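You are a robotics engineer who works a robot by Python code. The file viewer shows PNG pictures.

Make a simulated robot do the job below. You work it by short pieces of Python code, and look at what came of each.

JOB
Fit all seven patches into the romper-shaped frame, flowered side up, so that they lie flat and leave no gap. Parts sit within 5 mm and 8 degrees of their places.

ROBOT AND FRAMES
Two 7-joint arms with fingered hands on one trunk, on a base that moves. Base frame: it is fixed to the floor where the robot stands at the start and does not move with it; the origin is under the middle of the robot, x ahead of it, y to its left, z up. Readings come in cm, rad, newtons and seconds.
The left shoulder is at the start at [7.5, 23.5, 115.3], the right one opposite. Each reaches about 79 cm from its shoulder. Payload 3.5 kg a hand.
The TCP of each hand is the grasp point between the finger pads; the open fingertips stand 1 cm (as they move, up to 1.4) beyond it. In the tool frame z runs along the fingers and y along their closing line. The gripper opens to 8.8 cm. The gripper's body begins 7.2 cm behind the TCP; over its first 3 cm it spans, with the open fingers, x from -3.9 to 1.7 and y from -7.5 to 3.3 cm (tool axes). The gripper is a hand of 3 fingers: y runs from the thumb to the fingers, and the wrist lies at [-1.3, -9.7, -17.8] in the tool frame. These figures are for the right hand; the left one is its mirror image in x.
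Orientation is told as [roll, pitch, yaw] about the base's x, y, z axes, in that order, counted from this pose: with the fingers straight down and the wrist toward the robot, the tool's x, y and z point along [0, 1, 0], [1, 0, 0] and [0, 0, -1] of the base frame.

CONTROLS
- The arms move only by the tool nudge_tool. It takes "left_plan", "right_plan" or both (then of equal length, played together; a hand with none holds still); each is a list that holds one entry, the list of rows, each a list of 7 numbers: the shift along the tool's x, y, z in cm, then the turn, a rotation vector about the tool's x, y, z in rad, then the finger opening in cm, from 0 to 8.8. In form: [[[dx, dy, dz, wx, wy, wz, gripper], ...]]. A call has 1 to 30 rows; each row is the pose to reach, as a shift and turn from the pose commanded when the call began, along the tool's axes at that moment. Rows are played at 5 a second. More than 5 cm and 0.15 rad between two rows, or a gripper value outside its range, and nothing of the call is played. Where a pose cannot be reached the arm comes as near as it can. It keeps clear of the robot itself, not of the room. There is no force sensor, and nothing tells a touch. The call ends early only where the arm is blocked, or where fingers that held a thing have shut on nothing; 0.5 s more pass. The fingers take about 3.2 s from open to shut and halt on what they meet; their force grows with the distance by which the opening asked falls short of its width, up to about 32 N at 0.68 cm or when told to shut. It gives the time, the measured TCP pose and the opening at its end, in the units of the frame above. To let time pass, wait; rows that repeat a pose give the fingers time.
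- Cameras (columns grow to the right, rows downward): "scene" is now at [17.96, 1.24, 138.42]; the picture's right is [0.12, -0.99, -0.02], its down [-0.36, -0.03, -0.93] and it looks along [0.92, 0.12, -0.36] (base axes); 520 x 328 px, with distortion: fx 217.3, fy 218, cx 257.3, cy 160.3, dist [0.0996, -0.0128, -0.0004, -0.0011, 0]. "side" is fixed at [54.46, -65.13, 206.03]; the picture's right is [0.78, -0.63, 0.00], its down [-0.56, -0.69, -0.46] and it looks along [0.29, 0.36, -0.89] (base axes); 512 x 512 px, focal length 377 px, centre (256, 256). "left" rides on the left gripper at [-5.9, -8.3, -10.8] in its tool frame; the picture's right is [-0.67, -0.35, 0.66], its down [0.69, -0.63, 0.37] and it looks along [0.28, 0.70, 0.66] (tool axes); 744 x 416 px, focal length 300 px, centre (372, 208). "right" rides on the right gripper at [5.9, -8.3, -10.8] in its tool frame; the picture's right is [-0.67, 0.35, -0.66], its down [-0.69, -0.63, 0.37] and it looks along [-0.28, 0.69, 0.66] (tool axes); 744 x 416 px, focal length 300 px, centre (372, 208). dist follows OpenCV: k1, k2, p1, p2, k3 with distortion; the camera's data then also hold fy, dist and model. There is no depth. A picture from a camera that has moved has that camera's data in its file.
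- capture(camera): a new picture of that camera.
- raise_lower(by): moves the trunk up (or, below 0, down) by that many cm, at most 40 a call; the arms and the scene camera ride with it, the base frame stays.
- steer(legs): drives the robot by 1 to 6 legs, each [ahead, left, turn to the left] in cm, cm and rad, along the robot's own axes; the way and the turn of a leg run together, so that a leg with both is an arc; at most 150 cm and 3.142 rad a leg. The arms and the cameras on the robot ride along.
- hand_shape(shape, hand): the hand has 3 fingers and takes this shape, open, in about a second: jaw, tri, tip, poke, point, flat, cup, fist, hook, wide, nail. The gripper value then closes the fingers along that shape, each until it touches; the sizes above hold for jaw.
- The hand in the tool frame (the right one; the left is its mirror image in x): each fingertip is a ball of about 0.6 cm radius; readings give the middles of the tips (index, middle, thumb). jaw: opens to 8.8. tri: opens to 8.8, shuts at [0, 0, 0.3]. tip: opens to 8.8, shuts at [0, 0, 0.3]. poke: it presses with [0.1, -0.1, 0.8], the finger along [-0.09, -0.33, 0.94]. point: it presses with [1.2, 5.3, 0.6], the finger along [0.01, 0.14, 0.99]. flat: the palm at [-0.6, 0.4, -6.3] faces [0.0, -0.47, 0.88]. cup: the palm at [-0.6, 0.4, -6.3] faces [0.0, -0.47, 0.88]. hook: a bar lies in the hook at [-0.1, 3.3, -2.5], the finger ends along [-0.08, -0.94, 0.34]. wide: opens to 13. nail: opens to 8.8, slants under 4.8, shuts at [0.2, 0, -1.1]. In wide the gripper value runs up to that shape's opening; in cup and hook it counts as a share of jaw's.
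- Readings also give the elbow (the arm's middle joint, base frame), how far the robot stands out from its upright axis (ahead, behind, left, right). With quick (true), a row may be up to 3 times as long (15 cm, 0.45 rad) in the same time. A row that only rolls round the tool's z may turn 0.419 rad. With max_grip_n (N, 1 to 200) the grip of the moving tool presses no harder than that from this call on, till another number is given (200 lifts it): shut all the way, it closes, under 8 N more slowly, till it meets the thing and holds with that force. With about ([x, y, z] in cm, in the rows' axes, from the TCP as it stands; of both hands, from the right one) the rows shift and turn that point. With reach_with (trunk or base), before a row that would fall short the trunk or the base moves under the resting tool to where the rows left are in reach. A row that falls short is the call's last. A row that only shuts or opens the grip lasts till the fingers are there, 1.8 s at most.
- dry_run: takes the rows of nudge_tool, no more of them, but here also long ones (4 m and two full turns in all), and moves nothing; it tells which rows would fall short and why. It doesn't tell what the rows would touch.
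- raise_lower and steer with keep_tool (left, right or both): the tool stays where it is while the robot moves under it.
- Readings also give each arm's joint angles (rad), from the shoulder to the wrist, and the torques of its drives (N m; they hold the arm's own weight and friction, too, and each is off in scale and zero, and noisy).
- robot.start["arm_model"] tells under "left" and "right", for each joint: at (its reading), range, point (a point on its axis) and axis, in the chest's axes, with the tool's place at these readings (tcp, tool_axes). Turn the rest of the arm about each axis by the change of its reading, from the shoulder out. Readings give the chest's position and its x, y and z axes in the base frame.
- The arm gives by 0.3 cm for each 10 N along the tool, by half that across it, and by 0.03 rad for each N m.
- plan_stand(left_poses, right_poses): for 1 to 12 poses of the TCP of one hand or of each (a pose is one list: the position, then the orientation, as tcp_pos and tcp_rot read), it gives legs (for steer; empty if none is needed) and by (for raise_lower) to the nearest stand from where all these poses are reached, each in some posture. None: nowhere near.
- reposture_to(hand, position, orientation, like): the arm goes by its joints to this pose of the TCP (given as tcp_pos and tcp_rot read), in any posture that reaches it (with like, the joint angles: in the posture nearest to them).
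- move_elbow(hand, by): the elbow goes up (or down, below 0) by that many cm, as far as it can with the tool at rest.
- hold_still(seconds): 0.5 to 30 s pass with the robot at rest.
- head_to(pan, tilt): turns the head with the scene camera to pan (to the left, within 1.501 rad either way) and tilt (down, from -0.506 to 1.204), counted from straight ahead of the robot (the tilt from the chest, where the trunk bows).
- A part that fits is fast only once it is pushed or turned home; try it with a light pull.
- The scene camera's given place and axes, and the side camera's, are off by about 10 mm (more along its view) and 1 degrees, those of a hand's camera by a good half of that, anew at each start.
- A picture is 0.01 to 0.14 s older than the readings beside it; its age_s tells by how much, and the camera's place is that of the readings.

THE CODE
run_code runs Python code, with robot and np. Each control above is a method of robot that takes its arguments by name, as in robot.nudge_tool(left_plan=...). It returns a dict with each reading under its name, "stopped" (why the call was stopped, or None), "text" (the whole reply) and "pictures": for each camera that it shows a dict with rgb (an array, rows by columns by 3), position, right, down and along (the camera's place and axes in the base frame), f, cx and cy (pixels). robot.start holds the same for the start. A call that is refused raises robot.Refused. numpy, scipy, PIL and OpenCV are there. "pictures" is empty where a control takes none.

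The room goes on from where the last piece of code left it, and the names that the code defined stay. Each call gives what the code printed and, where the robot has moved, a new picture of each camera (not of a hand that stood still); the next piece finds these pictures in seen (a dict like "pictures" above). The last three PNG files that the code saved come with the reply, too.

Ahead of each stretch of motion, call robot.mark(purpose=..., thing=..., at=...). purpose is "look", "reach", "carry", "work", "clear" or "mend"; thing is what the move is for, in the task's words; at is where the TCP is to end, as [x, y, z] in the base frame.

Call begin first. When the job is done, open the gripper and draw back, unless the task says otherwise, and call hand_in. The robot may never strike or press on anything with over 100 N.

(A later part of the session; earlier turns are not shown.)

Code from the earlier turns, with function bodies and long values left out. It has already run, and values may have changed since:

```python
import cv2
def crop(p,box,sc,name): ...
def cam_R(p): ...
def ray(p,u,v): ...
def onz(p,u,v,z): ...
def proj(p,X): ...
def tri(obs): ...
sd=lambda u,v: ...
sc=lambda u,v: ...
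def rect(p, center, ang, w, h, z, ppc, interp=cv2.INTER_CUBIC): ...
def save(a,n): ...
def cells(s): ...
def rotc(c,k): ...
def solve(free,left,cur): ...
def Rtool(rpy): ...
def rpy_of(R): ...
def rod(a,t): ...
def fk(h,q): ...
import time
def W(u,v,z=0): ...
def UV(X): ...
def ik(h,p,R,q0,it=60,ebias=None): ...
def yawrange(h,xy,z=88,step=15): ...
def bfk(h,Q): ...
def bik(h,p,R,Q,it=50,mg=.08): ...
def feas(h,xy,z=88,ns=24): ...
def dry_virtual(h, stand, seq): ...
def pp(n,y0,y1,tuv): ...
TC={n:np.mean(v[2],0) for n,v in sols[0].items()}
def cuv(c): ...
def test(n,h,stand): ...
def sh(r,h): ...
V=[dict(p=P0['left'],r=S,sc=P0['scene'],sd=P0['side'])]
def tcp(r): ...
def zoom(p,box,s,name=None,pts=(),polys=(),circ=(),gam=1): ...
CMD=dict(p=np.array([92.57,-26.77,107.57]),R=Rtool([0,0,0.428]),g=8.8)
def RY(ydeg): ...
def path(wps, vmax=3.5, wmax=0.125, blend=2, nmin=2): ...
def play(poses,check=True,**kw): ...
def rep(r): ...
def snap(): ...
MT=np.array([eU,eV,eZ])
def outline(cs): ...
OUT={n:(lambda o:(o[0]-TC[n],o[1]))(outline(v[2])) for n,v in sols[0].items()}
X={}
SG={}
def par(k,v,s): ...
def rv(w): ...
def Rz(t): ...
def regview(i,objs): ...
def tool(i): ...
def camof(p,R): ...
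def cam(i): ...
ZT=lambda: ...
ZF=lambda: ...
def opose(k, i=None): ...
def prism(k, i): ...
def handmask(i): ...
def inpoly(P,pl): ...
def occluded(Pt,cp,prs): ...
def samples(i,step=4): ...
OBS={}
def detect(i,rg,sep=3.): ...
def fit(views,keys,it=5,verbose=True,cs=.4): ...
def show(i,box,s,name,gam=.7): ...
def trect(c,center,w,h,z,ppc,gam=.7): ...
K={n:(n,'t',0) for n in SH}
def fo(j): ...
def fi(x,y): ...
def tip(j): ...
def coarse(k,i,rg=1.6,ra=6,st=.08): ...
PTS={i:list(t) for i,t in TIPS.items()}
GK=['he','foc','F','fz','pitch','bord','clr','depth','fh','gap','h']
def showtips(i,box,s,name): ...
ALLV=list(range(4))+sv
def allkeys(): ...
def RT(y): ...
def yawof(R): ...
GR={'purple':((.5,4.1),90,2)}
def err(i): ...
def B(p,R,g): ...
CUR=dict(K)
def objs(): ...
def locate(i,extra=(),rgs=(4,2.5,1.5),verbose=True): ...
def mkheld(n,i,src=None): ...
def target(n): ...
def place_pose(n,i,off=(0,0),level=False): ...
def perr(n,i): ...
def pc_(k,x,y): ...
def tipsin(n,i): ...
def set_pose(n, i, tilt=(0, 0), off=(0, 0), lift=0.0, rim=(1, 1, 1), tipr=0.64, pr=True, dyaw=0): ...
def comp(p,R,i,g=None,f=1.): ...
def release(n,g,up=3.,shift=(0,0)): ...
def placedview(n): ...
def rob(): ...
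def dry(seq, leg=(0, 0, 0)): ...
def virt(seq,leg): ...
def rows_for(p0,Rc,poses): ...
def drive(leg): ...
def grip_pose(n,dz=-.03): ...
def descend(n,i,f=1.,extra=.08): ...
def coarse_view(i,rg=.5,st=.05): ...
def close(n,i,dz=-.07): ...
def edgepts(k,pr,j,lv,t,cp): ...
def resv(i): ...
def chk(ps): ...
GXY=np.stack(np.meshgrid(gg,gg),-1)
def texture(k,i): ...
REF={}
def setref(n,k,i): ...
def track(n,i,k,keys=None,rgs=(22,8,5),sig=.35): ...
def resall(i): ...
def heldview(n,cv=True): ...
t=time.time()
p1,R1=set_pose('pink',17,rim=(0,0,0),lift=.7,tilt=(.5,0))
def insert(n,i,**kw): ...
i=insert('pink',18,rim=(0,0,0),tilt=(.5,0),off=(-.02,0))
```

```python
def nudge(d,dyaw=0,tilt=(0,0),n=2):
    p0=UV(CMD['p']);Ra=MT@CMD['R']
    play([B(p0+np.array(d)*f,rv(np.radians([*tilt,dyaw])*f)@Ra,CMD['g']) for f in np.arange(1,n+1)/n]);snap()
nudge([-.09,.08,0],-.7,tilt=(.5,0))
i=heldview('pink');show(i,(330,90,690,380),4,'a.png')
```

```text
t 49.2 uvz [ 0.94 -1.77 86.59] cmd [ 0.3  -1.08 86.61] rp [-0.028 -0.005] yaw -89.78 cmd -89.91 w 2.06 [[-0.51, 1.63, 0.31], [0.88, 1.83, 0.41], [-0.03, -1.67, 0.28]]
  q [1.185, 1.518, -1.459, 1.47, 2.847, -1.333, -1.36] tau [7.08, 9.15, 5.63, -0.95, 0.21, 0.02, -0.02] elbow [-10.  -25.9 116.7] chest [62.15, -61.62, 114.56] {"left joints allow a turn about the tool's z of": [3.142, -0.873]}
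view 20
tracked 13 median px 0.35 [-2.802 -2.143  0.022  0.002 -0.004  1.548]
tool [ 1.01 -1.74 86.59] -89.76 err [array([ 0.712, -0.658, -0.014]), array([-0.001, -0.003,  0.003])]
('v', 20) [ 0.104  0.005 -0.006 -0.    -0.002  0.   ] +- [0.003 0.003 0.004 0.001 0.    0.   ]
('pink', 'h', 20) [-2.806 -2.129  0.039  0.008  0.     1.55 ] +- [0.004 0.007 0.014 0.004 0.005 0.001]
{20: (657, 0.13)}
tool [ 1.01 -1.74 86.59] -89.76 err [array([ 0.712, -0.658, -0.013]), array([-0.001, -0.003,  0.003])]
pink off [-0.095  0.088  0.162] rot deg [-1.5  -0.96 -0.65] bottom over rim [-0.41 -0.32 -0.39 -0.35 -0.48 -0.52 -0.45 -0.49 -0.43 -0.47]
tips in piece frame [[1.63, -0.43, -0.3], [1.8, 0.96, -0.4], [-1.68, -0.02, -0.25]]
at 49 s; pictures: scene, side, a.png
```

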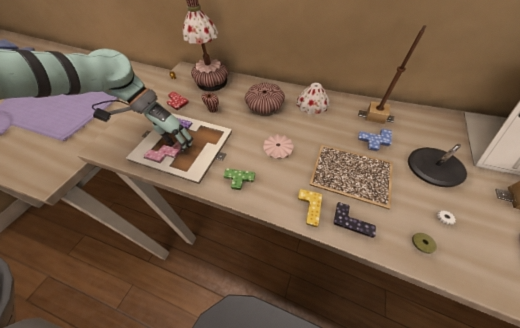

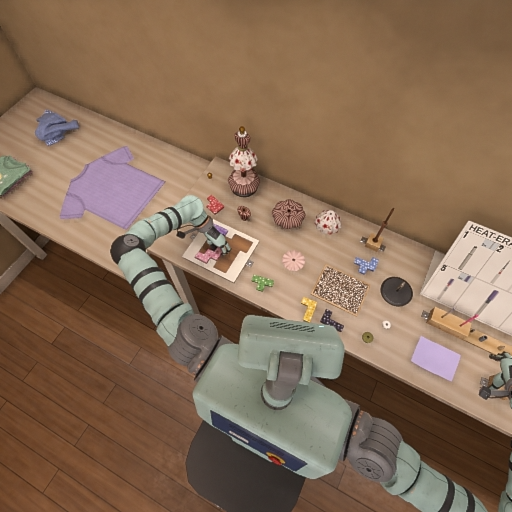

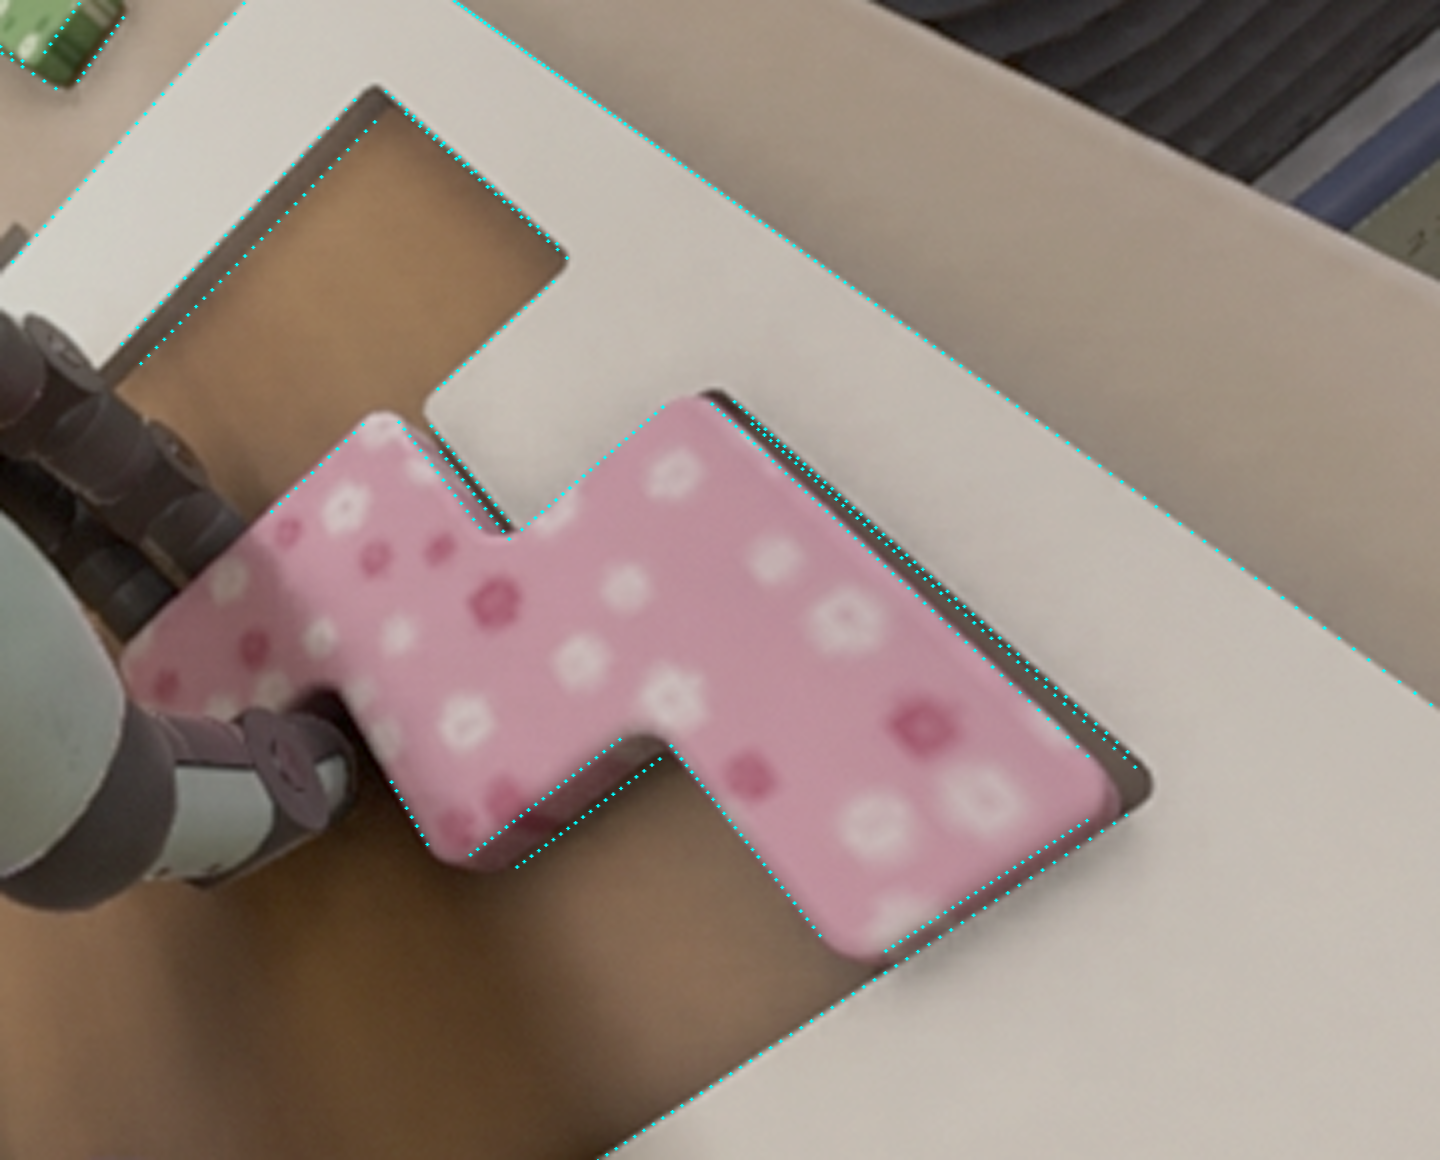

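```python
def release(n,g,up=3.,shift=(0,0),pre=None):
    ps=[]
    if pre is not None:ps=[pre,pre]
    a,b=(pre[0],pre[1]) if pre is not None else (CMD['p'],CMD['R'])
    p1=UV(a)+[*shift,up];old=dict(CMD);CMD.update(p=a,R=b,g=g);tail=path([B(p1,RT(yawof(MT@b)),g)],vmax=1.2);CMD.update(old)
    if ps:play(ps[:1])
    robot.mark(purpose='clear',thing=n+' patch',at=[float(x) for x in W(*p1)])
    play([(a,b,g)]+tail);snap()
def placedview(n):
    i=len(V)-1;regview(i,[]);pt,Rt=target(n);k=(n,'x',i);par(k,[*pt,0,0,X['F'][2]],[.5,.5,.5,.1,.1,.1]);CUR[n]=k;V[i]['objs']=objs()
    V[i]['skip']=[k];coarse_view(i,.3);locate(i,rgs=(3,2),verbose=False);V[i]['skip']=[]
    track(n,i,k);locate(i,[k],rgs=(1.5,));perr(n,i);return i
def seated(n,i):
    x=X[CUR[n]];k=(n,'f',i);par(k,[x[0],x[1],x[5]],[.3,.3,.1]);old=CUR[n];CUR[n]=k;V[i]['objs']=objs();PTS[i]=[];OBS[i].pop(old,None);del X[old]
    track(n,i,k,rgs=(8,5));locate(i,[k],rgs=(1.5,),verbose=False);perr(n,i)
release('pink',3.5,pre=B(UV(CMD['p'])+[.03,-.09,-.1],rv(np.radians([.6,.3,.3]))@MT@CMD['R'],0))
i=placedview('pink');show(i,(300,90,690,416),3,'a.png')
```

```text
t 49.9 uvz [ 1.02 -1.74 86.63] cmd [ 0.33 -1.17 86.51] rp [-0.011  0.   ] yaw -89.32 cmd -89.61 w 2.06 [[-0.51, 1.63, 0.31], [0.88, 1.83, 0.41], [-0.03, -1.67, 0.28]]
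  q [1.178, 1.527, -1.456, 1.489, 2.827, -1.299, -1.367] tau [6.65, 8.14, 5.53, -1.03, 0.23, -0.04, -0.04] elbow [-10.2 -26.4 117.2] chest [62.12, -61.66, 114.57] {"left joints allow a turn about the tool's z of": [3.142, -0.873]}
t 52.0 uvz [ 0.93 -1.91 89.7 ] cmd [ 0.33 -1.17 89.51] rp [-0.003  0.003] yaw -89.27 cmd -89.61 w 3.43 [[-0.56, 2.25, 0.22], [0.97, 2.3, 0.29], [0.01, -2.46, 0.31]]
  q [1.216, 1.583, -1.431, 1.534, 2.838, -1.349, -1.306] tau [6.63, 7.85, 5.92, -1.42, 0.4, 0.0, -0.03] elbow [-10.3 -27.2 118.4] chest [62.14, -61.63, 114.56] {"left joints allow a turn about the tool's z of": [0.873, -0.873]}
view 21
tool [ 0.89 -1.88 89.58] -89.29 err [array([ 0.561, -0.709,  0.073]), array([-0.004,  0.002,  0.006])]
tracked 16 median px 0.39 [-1.046 -4.559 86.48  -0.009  0.008 -0.012]
('v', 21) [-0.034  0.039 -0.114 -0.001 -0.001 -0.   ] +- [0.003 0.004 0.006 0.001 0.    0.   ]
('pink', 'x', 21) [-1.044 -4.567 86.498 -0.     0.007 -0.011] +- [0.009 0.005 0.022 0.005 0.006 0.001]
{21: (586, 0.12)}
tool [ 0.89 -1.88 89.58] -89.29 err [array([ 0.561, -0.709,  0.074]), array([-0.004,  0.002,  0.006])]
pink off [-0.031  0.079  0.049] rot deg [-0.01  0.41 -0.35] bottom over rim [-0.5  -0.54 -0.54 -0.56 -0.56 -0.54 -0.54 -0.52 -0.52 -0.5 ]
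at 52 s; pictures: scene, left, side, a.png
```

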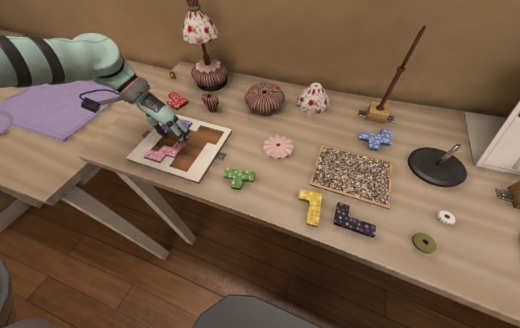

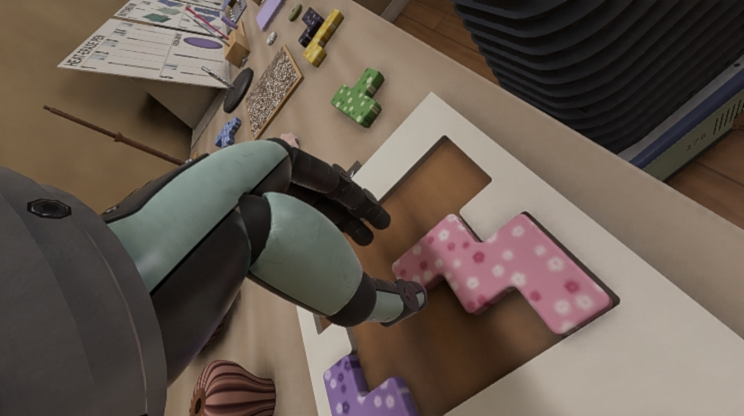

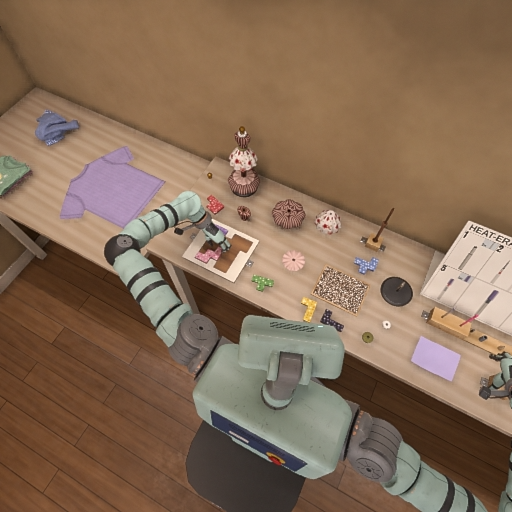

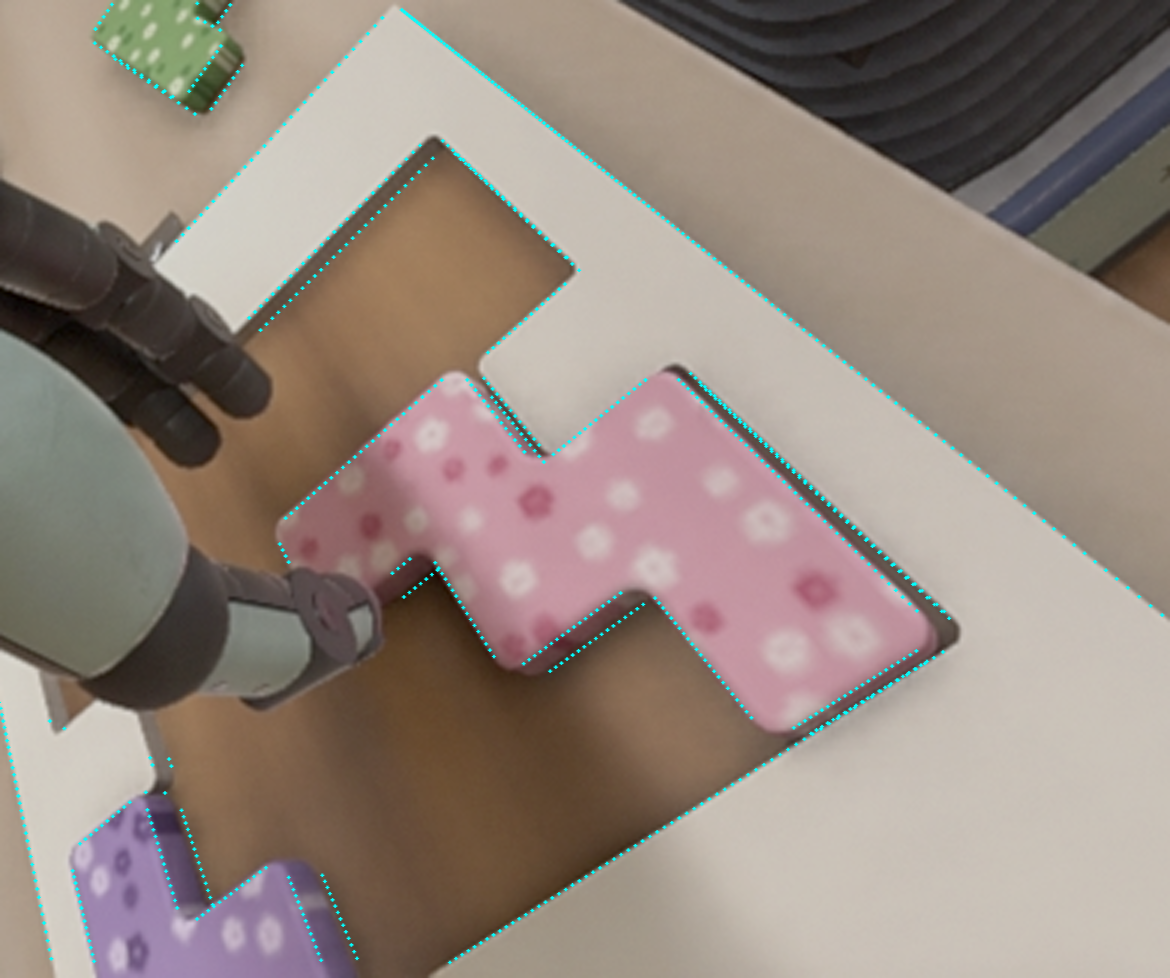

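```python
seated('pink',21)
def nominal_place(n):
    c,y,w=GR[n];pt,Rt=target(n);return pt+Rt@np.r_[(np.array(c)-TC[n])*2.6,.4],RT(np.radians(y))
def reach(n,i,via=(),hov=5.5,go=True):
    p,R=grip_pose(n);g=min(8.8,GR[n][2]*2.6+1.25)
    ps=path([comp(a,b,i,g=g) for a,b in via]+[comp(p+[0,0,hov],R,i,g=g)],vmax=3.5,blend=3)
    pp_,Rp=nominal_place(n);old=dict(CMD);CMD.update(p=ps[-1][0],R=ps[-1][1])
    rest=path([comp(p,R,i),comp(p+[0,0,3.5],R,i),comp(pp_+[0,0,3],Rp,i),comp(pp_,Rp,i)],blend=0);CMD.update(old)
    s=chk(ps+rest);print(len(ps),len(rest),'whole:',s)
    if not go or s!='ok':return None
    robot.mark(purpose='reach',thing=n+' patch',at=[float(x) for x in W(*p)])
    play(ps);snap();i=len(V)-1;regview(i,objs());coarse_view(i,.3);locate(i,[CUR[n]],rgs=(3,2,1.5));return i
i=reach('green',21)
if i:show(i,(280,60,744,416),3,'a.png')
```

```text
tracked 16 median px 0.39 [-1.032 -4.554 -0.011]
tool [ 0.89 -1.88 89.58] -89.29 err [array([ 0.562, -0.71 ,  0.07 ]), array([-0.003,  0.002,  0.006])]
pink off [-0.014  0.085  0.   ] rot deg [ 0.    0.   -0.38] bottom over rim [-0.58 -0.58 -0.58 -0.58 -0.58 -0.58 -0.58 -0.58 -0.58 -0.58]
16 16 whole: ok
t 56.3 uvz [22.52 -3.75 91.42] cmd [21.88 -3.2  91.43] rp [-0.001 -0.001] yaw 10.49 cmd 10.48 w 3.74 [[-0.55, 2.5, 0.27], [0.93, 2.5, 0.26], [0.07, -2.58, 0.26]]
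  q [1.52, 1.222, -1.555, 2.445, 1.271, -1.712, 2.4] tau [7.51, 4.46, 5.41, 0.27, -0.18, -0.22, -0.04] elbow [ -4.  -17.2 118.1] chest [62.24, -61.72, 114.41] {"left joints allow a turn about the tool's z of": [1.047, -0.349]}
view 22
('v', 22) [-0.026  0.063 -0.001  0.    -0.     0.002] +- [0.008 0.01  0.009 0.001 0.001 0.   ]
('green', 't', 0) [20.303 -4.971 -1.387] +- [0.012 0.01  0.003]
{22: (312, 0.18)}
tool [22.53 -3.65 91.4 ] 10.61 err [array([ 0.645, -0.454, -0.024]), array([-0.002,  0.   ,  0.002])]
at 56 s; pictures: scene, left, side, a.png
```

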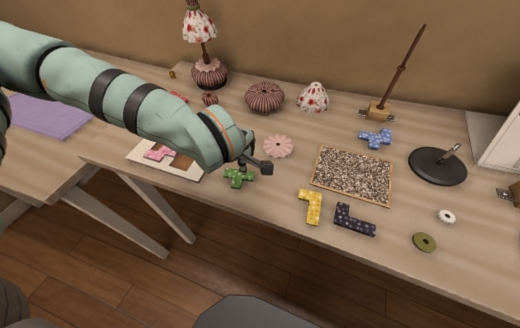

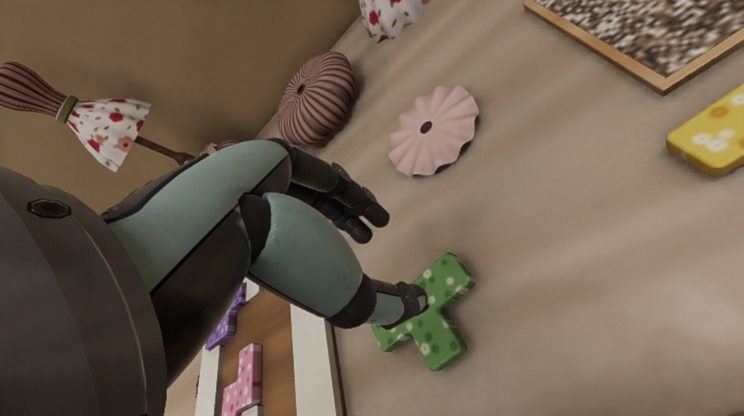

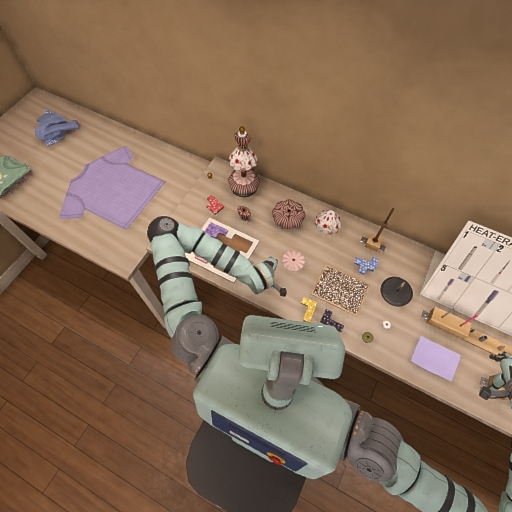

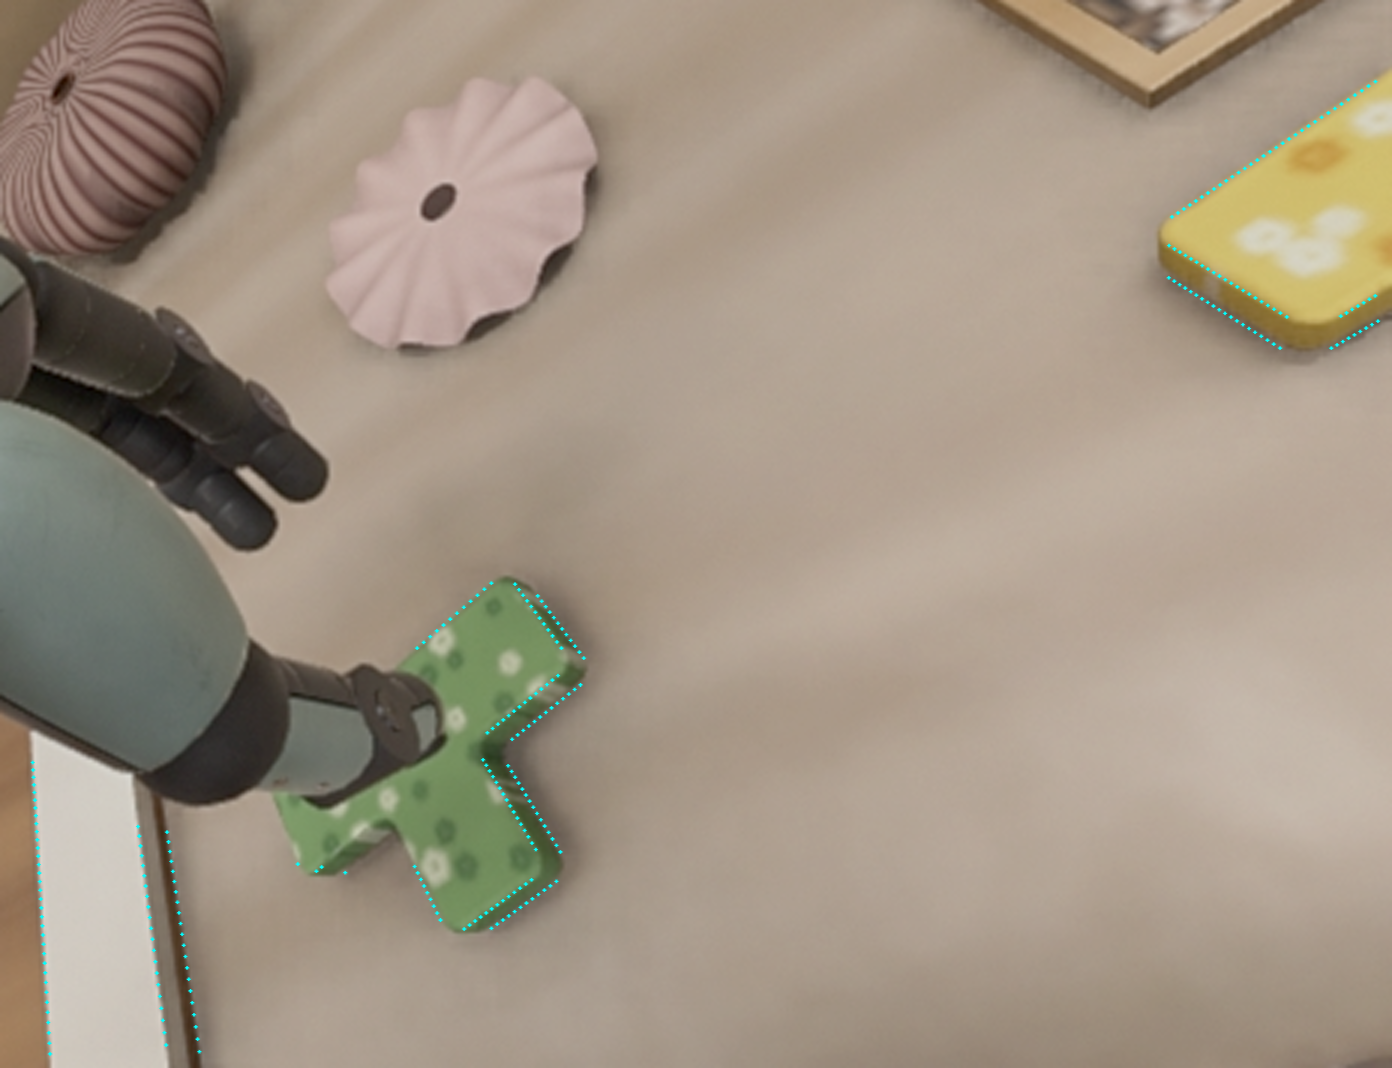

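```python
i=descend('green',22,extra=.05);coarse_view(i,.4);locate(i,rgs=(2.5,2,1.5));print('want',grip_pose('green')[0].round(2));tipsin('green',i);show(i,(280,130,560,380),5,'a.png')
```

```text
t 57.6 uvz [22.43 -3.94 86.03] cmd [21.79 -3.49 86.07] rp [-0.001 -0.001] yaw 10.37 cmd 10.41 w 3.74 [[-0.55, 2.5, 0.27], [0.93, 2.5, 0.26], [0.07, -2.58, 0.26]]
  q [1.379, 1.155, -1.606, 2.391, 1.077, -1.693, 2.429] tau [7.12, 5.08, 5.06, 1.7, -0.24, -0.22, -0.08] elbow [ -3.6 -16.6 114. ] chest [62.25, -61.71, 114.41] {"left joints allow a turn about the tool's z of": [1.047, -0.349]}
view 23
('v', 23) [-0.075  0.006 -0.005 -0.    -0.002  0.002] +- [0.005 0.006 0.005 0.001 0.    0.001]
{23: (201, 0.19)}
tool [22.36 -3.98 86.04] 10.54 err [array([ 0.561, -0.488, -0.035]), array([-0.   , -0.001,  0.002])]
want [22.44 -3.94 86.  ]
tips in piece frame [[-2.45, 0.46, -0.26], [-2.45, -1.02, -0.25], [2.63, -0.16, -0.25]]
at 58 s; pictures: scene, left, side, a.png
```

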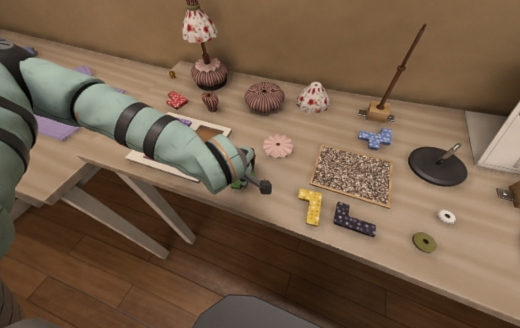

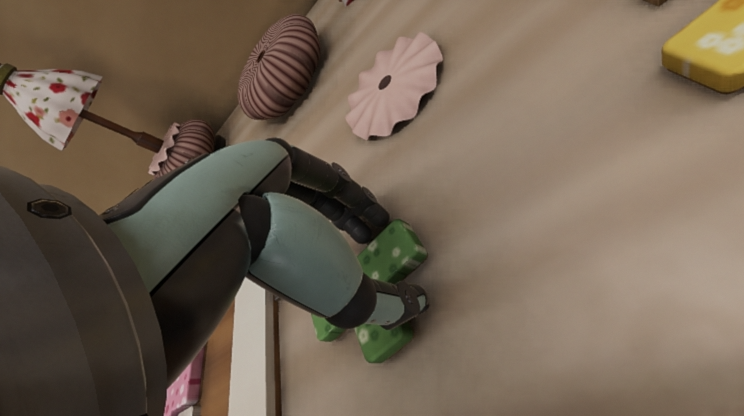

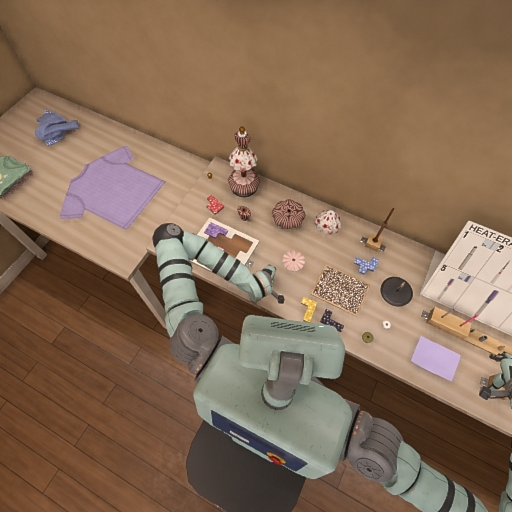

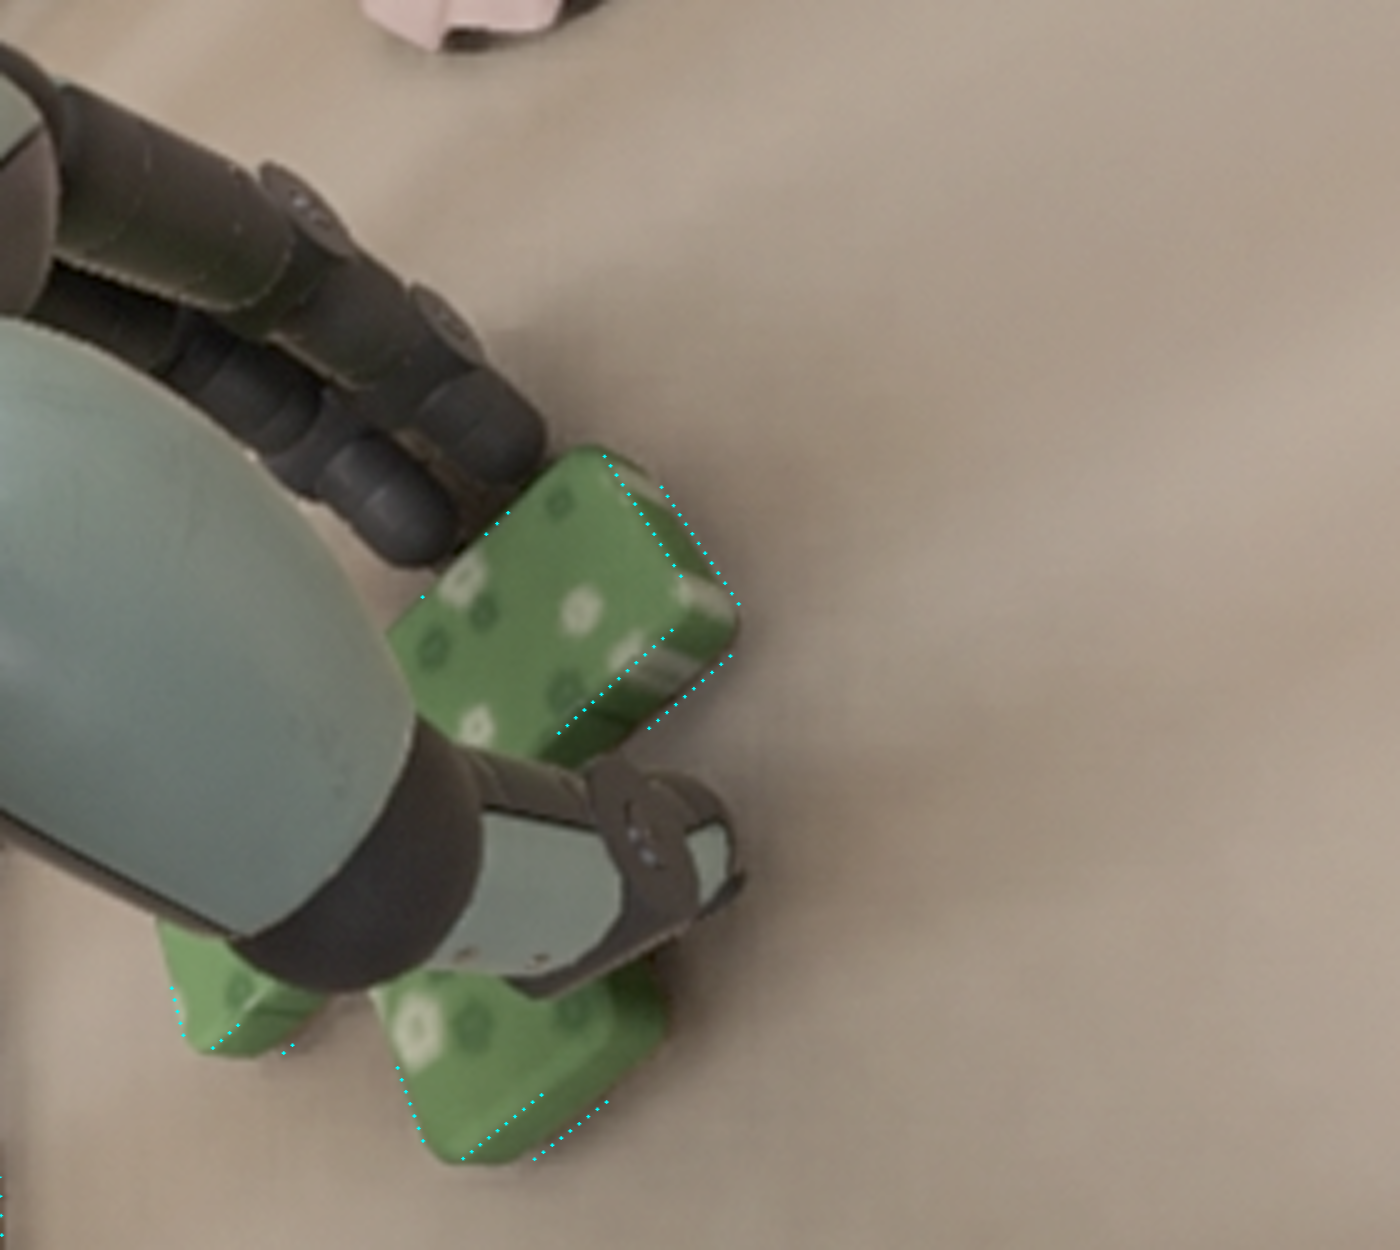

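```python
TP={1.67:[(325,314),(345,322),(366,312),(383,315),(417,296),(421,283),(413,267),(398,264),(363,265),(350,240),(325,212)],
2.58:[(326,319),(348,330),(378,325),(388,332),(429,310),(429,296),(419,284),(400,280),(365,272),(355,248),(325,212)],
2.93:[(328,320),(350,333),(378,327),(392,336),(433,313),(433,298),(420,286),(403,284),(367,274),(355,248),(325,212)],
4.0:[(325,325),(350,339),(385,346),(397,356),(445,340),(444,325),(432,311),(412,302),(366,280),(358,255),(325,216)],
5.0:[(329,316),(352,328),(390,349),(402,360),(450,374),(458,350),(442,333),(417,305),(367,270),(355,245),(325,210)]}
from scipy.interpolate import interp1d
TPi=interp1d(list(TP),np.array(list(TP.values()),float),axis=0,fill_value='extrapolate')
def handmask(i):
    m=np.zeros((416,744),np.uint8);ft=np.array(V[i]['r']['left_fingertips'])
    cv2.fillPoly(m,[np.vstack([[(320,150),(285,134),(200,147),(110,195),(0,162),(0,416),(172,416),(172,390),(250,282)],TPi(-ft[2,1])]).round().astype(np.int32)],1)
    c=camof(np.zeros(3),np.eye(3));t=proj(c,ft).round().astype(int)
    held=any(k[1]=='h' for k in V[i]['objs'] if isinstance(k,tuple))
    if held:t=t-[12,12]
    for a,b in (((300,160),t[0]),((300,185),t[1]),((335,172),t[0])):cv2.line(m,a,tuple(map(int,b)),1,24)
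    m=cv2.dilate(m,np.ones((7,7),np.uint8))
    for pl in V[i].get('xm',[]):cv2.fillPoly(m,[np.array(pl)],1)
    return m
for j in (22,23):detect(j,1.5)
fit(ALLV,[('v',22),('v',23),K['green'],K['yellow']],it=3,verbose=False)
setref('green',K['green'],23)
close('green',23)
i=heldview('green');show(i,(280,130,560,380),5,'a.png')
```

```text
green 2 features
t 59.3 uvz [22.42 -4.02 85.95] cmd [21.88 -3.45 86.  ] rp [-0.001 -0.001] yaw 10.37 cmd 10.54 w 2.13 [[-0.41, 1.61, 0.36], [0.97, 1.72, 0.3], [-0.06, -1.74, 0.19]]
  q [1.381, 1.152, -1.606, 2.389, 1.079, -1.696, 2.433] tau [7.29, 4.51, 4.99, 1.75, -0.19, -0.3, -0.04] elbow [ -3.7 -16.7 114.3] chest [62.26, -61.71, 114.41] {"left joints allow a turn about the tool's z of": [1.047, -0.349]}
view 24
few features 2
tool [22.44 -3.98 86.01] 10.54 err [array([ 0.565, -0.534,  0.016]), array([ 0.001, -0.003, -0.   ])]
('v', 24) [ 0.031  0.058  0.001  0.    -0.001  0.001] +- [0.008 0.011 0.007 0.001 0.001 0.001]
('green', 'h', 24) [ 2.24  -0.607 -0.089  0.03  -0.013 -1.578] +- [0.105 0.078 0.193 0.019 0.026 0.008]
{24: (188, 0.21)}
tool [22.44 -3.98 86.01] 10.53 err [array([ 0.566, -0.531,  0.014]), array([ 0.001, -0.003, -0.   ])]
green off [23.818 -3.47  -0.355] rot deg [  1.95   0.85 -79.56] bottom over rim [-0.94 -1.01 -0.97 -1.05 -1.02 -0.94 -0.9  -0.82]
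tips in piece frame [[-1.57, 0.34, -0.55], [-1.67, -1.04, -0.47], [1.77, 0.02, -0.28]]
at 59 s; pictures: scene, left, side, a.png
```

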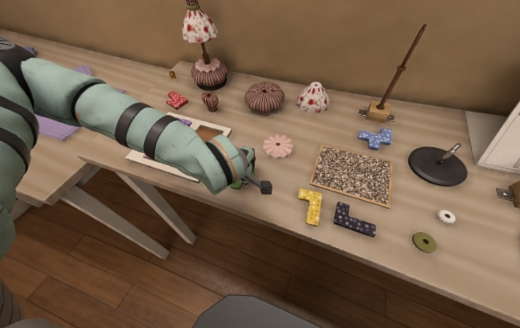

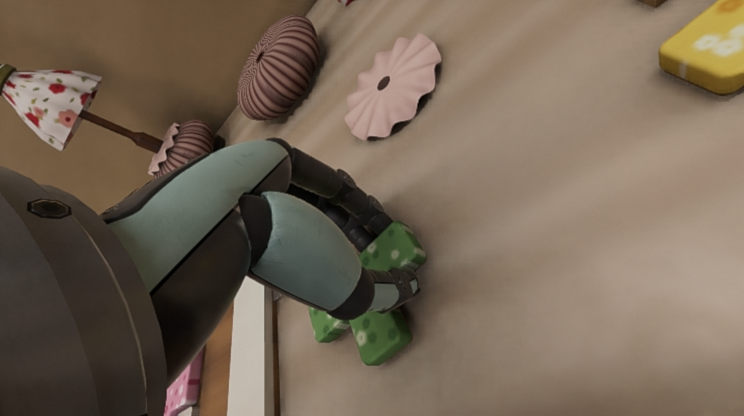

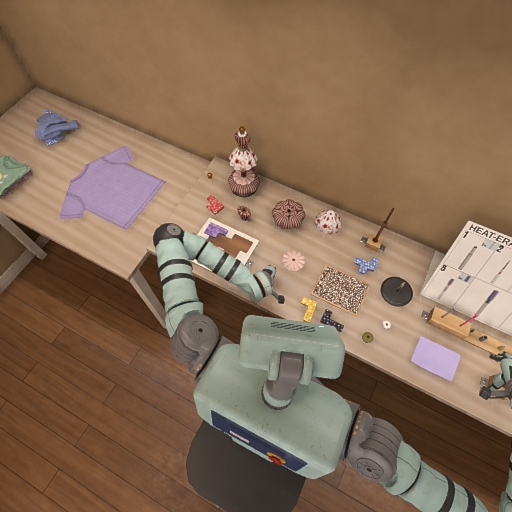

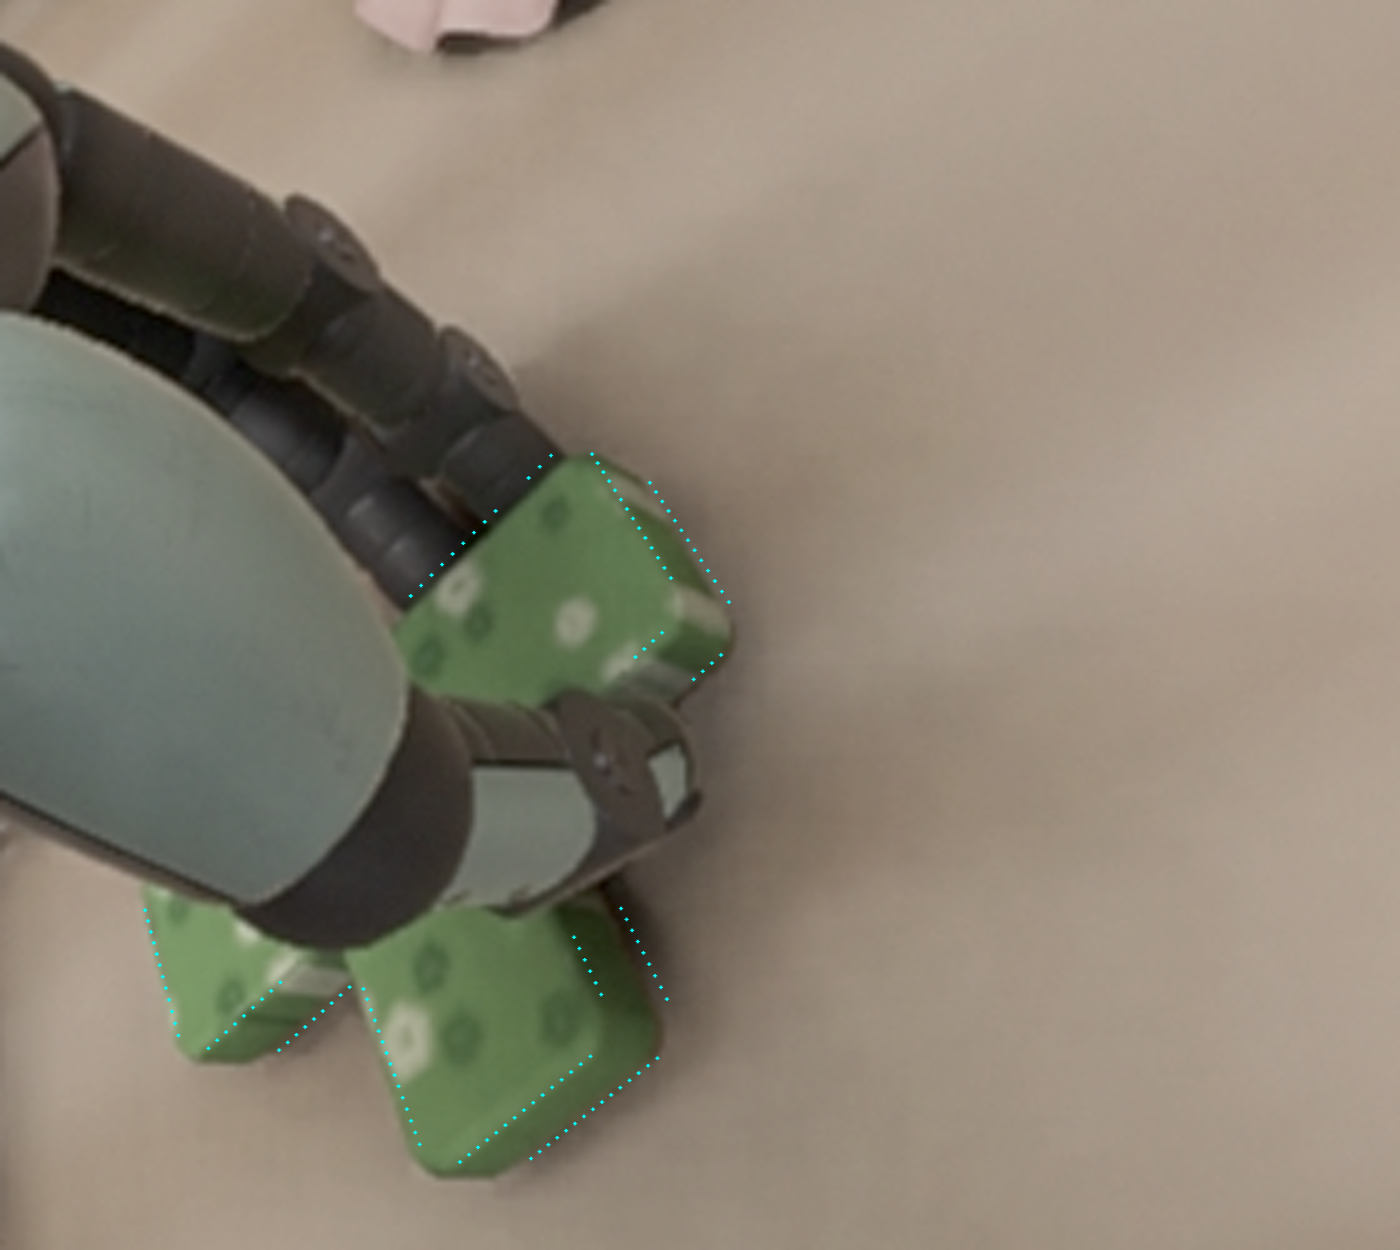

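```python
def setref(n,k,i,q=.01,er=19):
    im,ok=texture(k,i);ins=inpoly(GXY,OUT[n][0]*2.6-OUT[n][1]*.1).astype(np.uint8)
    m=cv2.erode(ins,np.ones((er+4,er+4),np.uint8))*cv2.erode(ok,np.ones((25,25),np.uint8))
    d=np.abs(cv2.GaussianBlur(im,(0,0),4)-cv2.GaussianBlur(im,(0,0),8))*m;f=[]
    for _ in range(24):
        y,x=np.unravel_index(d.argmax(),d.shape)
        if d[y,x]<.02:break
        f.append((x,y));cv2.circle(d,(int(x),int(y)),20,0,-1)
    REF[n]=dict(im=im,f=np.array(f),k=k,i=i);print(n,len(f),'features')
def gripview(n,i=None):
    # just closed, the patch still on the table
    if i is None:i=len(V)-1;regview(i,[])
    k=mkheld(n,i,K[n]);SG[k][:]=[.5,.5,.03,.004,.004,.1];V[i]['objs']=objs();PTS[i]=[]
    V[i]['skip']=[k];locate(i,rgs=(3,2),verbose=False);V[i]['skip']=[]
    k=mkheld(n,i,K[n]);SG[k][:]=[.5,.5,.03,.004,.004,.1]
    coarse(k,i,rg=.3,ra=2,st=.03);locate(i,[k],rgs=(2,1.5));setref(n,k,i);perr(n,i);tipsin(n,i);return i
i=gripview('green',24);show(i,(280,130,560,380),5,'a.png')
```

```text
tool [22.44 -3.98 86.01] 10.54 err [array([ 0.565, -0.535,  0.016]), array([ 0.001, -0.003, -0.   ])]
coarse ('green', 'h', 24) 13.6 [-0.   -0.06  0.  ] -1
('v', 24) [ 0.031  0.058  0.001  0.    -0.001  0.001] +- [0.008 0.011 0.007 0.001 0.001 0.001]
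('green', 'h', 24) [ 2.31  -0.63  -0.023 -0.001  0.    -1.588] +- [0.014 0.012 0.018 0.003 0.003 0.003]
{24: (242, 0.21)}
tool [22.44 -3.98 86.01] 10.53 err [array([ 0.566, -0.531,  0.014]), array([ 0.001, -0.003, -0.   ])]
green 18 features
green off [23.753 -3.504 -0.421] rot deg [  0.08  -0.08 -80.13] bottom over rim [-1.01 -1.01 -1.01 -1.01 -1.   -1.   -1.   -1.  ]
tips in piece frame [[-1.64, 0.39, -0.38], [-1.72, -0.99, -0.32], [1.72, 0.1, -0.21]]
at 59 s; pictures: a.png
```

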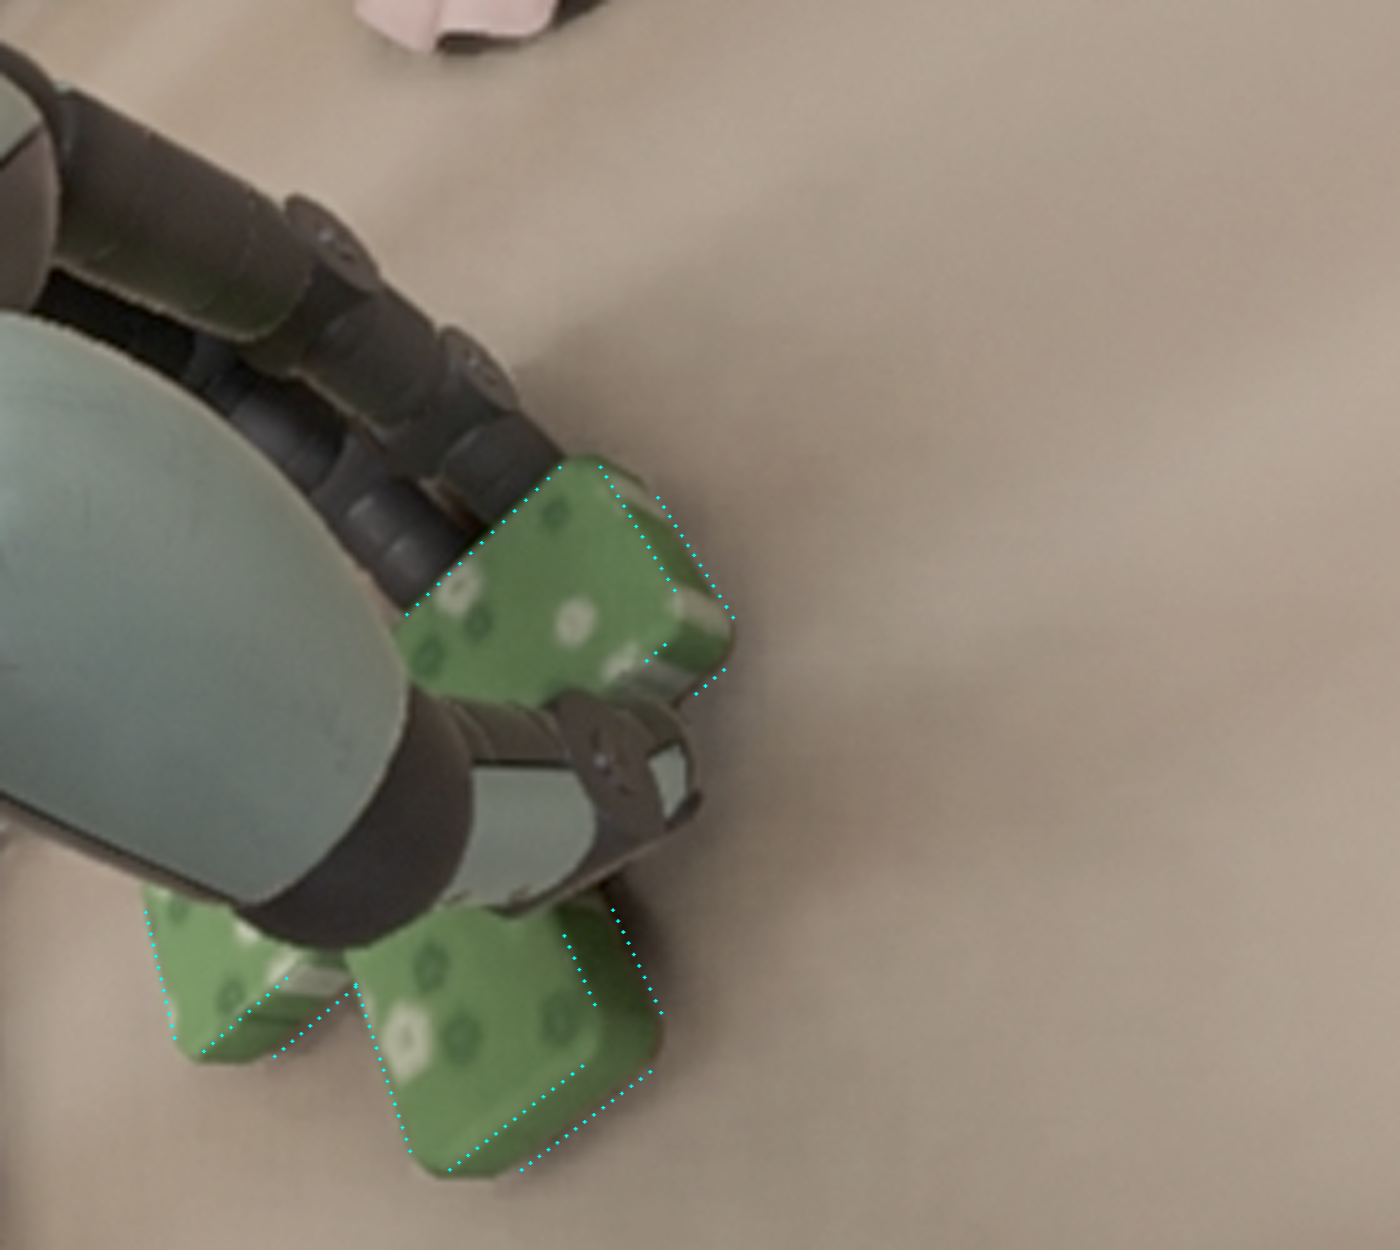

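```python
def carry(n,i,via=(),lift=1.1,up=3.8,**kw):
    p1,R1=set_pose(n,i,lift=lift,**kw);p0=UV(CMD['p'])
    ps=path([B(p0+[0,0,up],MT@CMD['R'],0)]+[comp(a,b,i) for a,b in via]+[comp(p1+[0,0,1.6],R1,i),comp(p1,R1,i)],vmax=2.6,blend=1.4)
    s=chk(ps);print(len(ps),s)
    if s!='ok':return None
    robot.mark(purpose='carry',thing=n+' patch',at=[float(x) for x in W(*(p1-[0,0,lift]))])
    play(ps);snap();return heldview(n)
i=carry('green',24,rim=(1,1,0))
if i:show(i,(240,90,600,416),4,'a.png',gam=.55)
```

```text
tip clearance [1.1  1.13 1.76] bottom over floor [1.66 1.66 1.66 1.66 1.66 1.66 1.66 1.66]
15 ok
t 63.3 uvz [-3.89  0.76 88.19] cmd [-4.69  1.32 88.08] rp [-0.001 -0.008] yaw 90.81 cmd 90.68 w 2.1 [[-0.41, 1.61, 0.36], [0.97, 1.72, 0.3], [-0.06, -1.74, 0.19]]
  q [1.449, 1.422, -1.644, 1.838, 1.733, -1.897, 2.998] tau [7.77, 5.63, 5.8, -0.65, -0.18, -0.49, -0.03] elbow [ -7.8 -22.2 119. ] chest [62.16, -61.63, 114.66] {"left joints allow a turn about the tool's z of": [1.571, 0.0]}
view 25
tracked 11 median px 0.41 [ 2.296 -0.645 -0.029  0.004  0.009 -1.595]
tool [-3.79  0.64 88.21] 90.95 err [array([ 0.894, -0.679,  0.136]), array([-0.   ,  0.005,  0.005])]
('v', 25) [ 0.12  -0.029  0.039 -0.     0.001  0.001] +- [0.003 0.003 0.005 0.    0.001 0.   ]
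('green', 'h', 25) [ 2.31  -0.631 -0.01   0.005  0.009 -1.595] +- [0.014 0.013 0.019 0.005 0.003 0.003]
{25: (575, 0.14)}
tool [-3.79  0.64 88.22] 90.94 err [array([ 0.894, -0.681,  0.142]), array([0.   , 0.004, 0.005])]
green off [ 0.341 -0.146  1.775] rot deg [-0.52  0.73 -0.13] bottom over rim [1.25 1.22 1.2  1.16 1.14 1.17 1.15 1.18]
tips in piece frame [[-1.65, 0.38, -0.36], [-1.73, -1.0, -0.31], [1.7, 0.11, -0.17]]
at 63 s; pictures: scene, left, side, a.png
```

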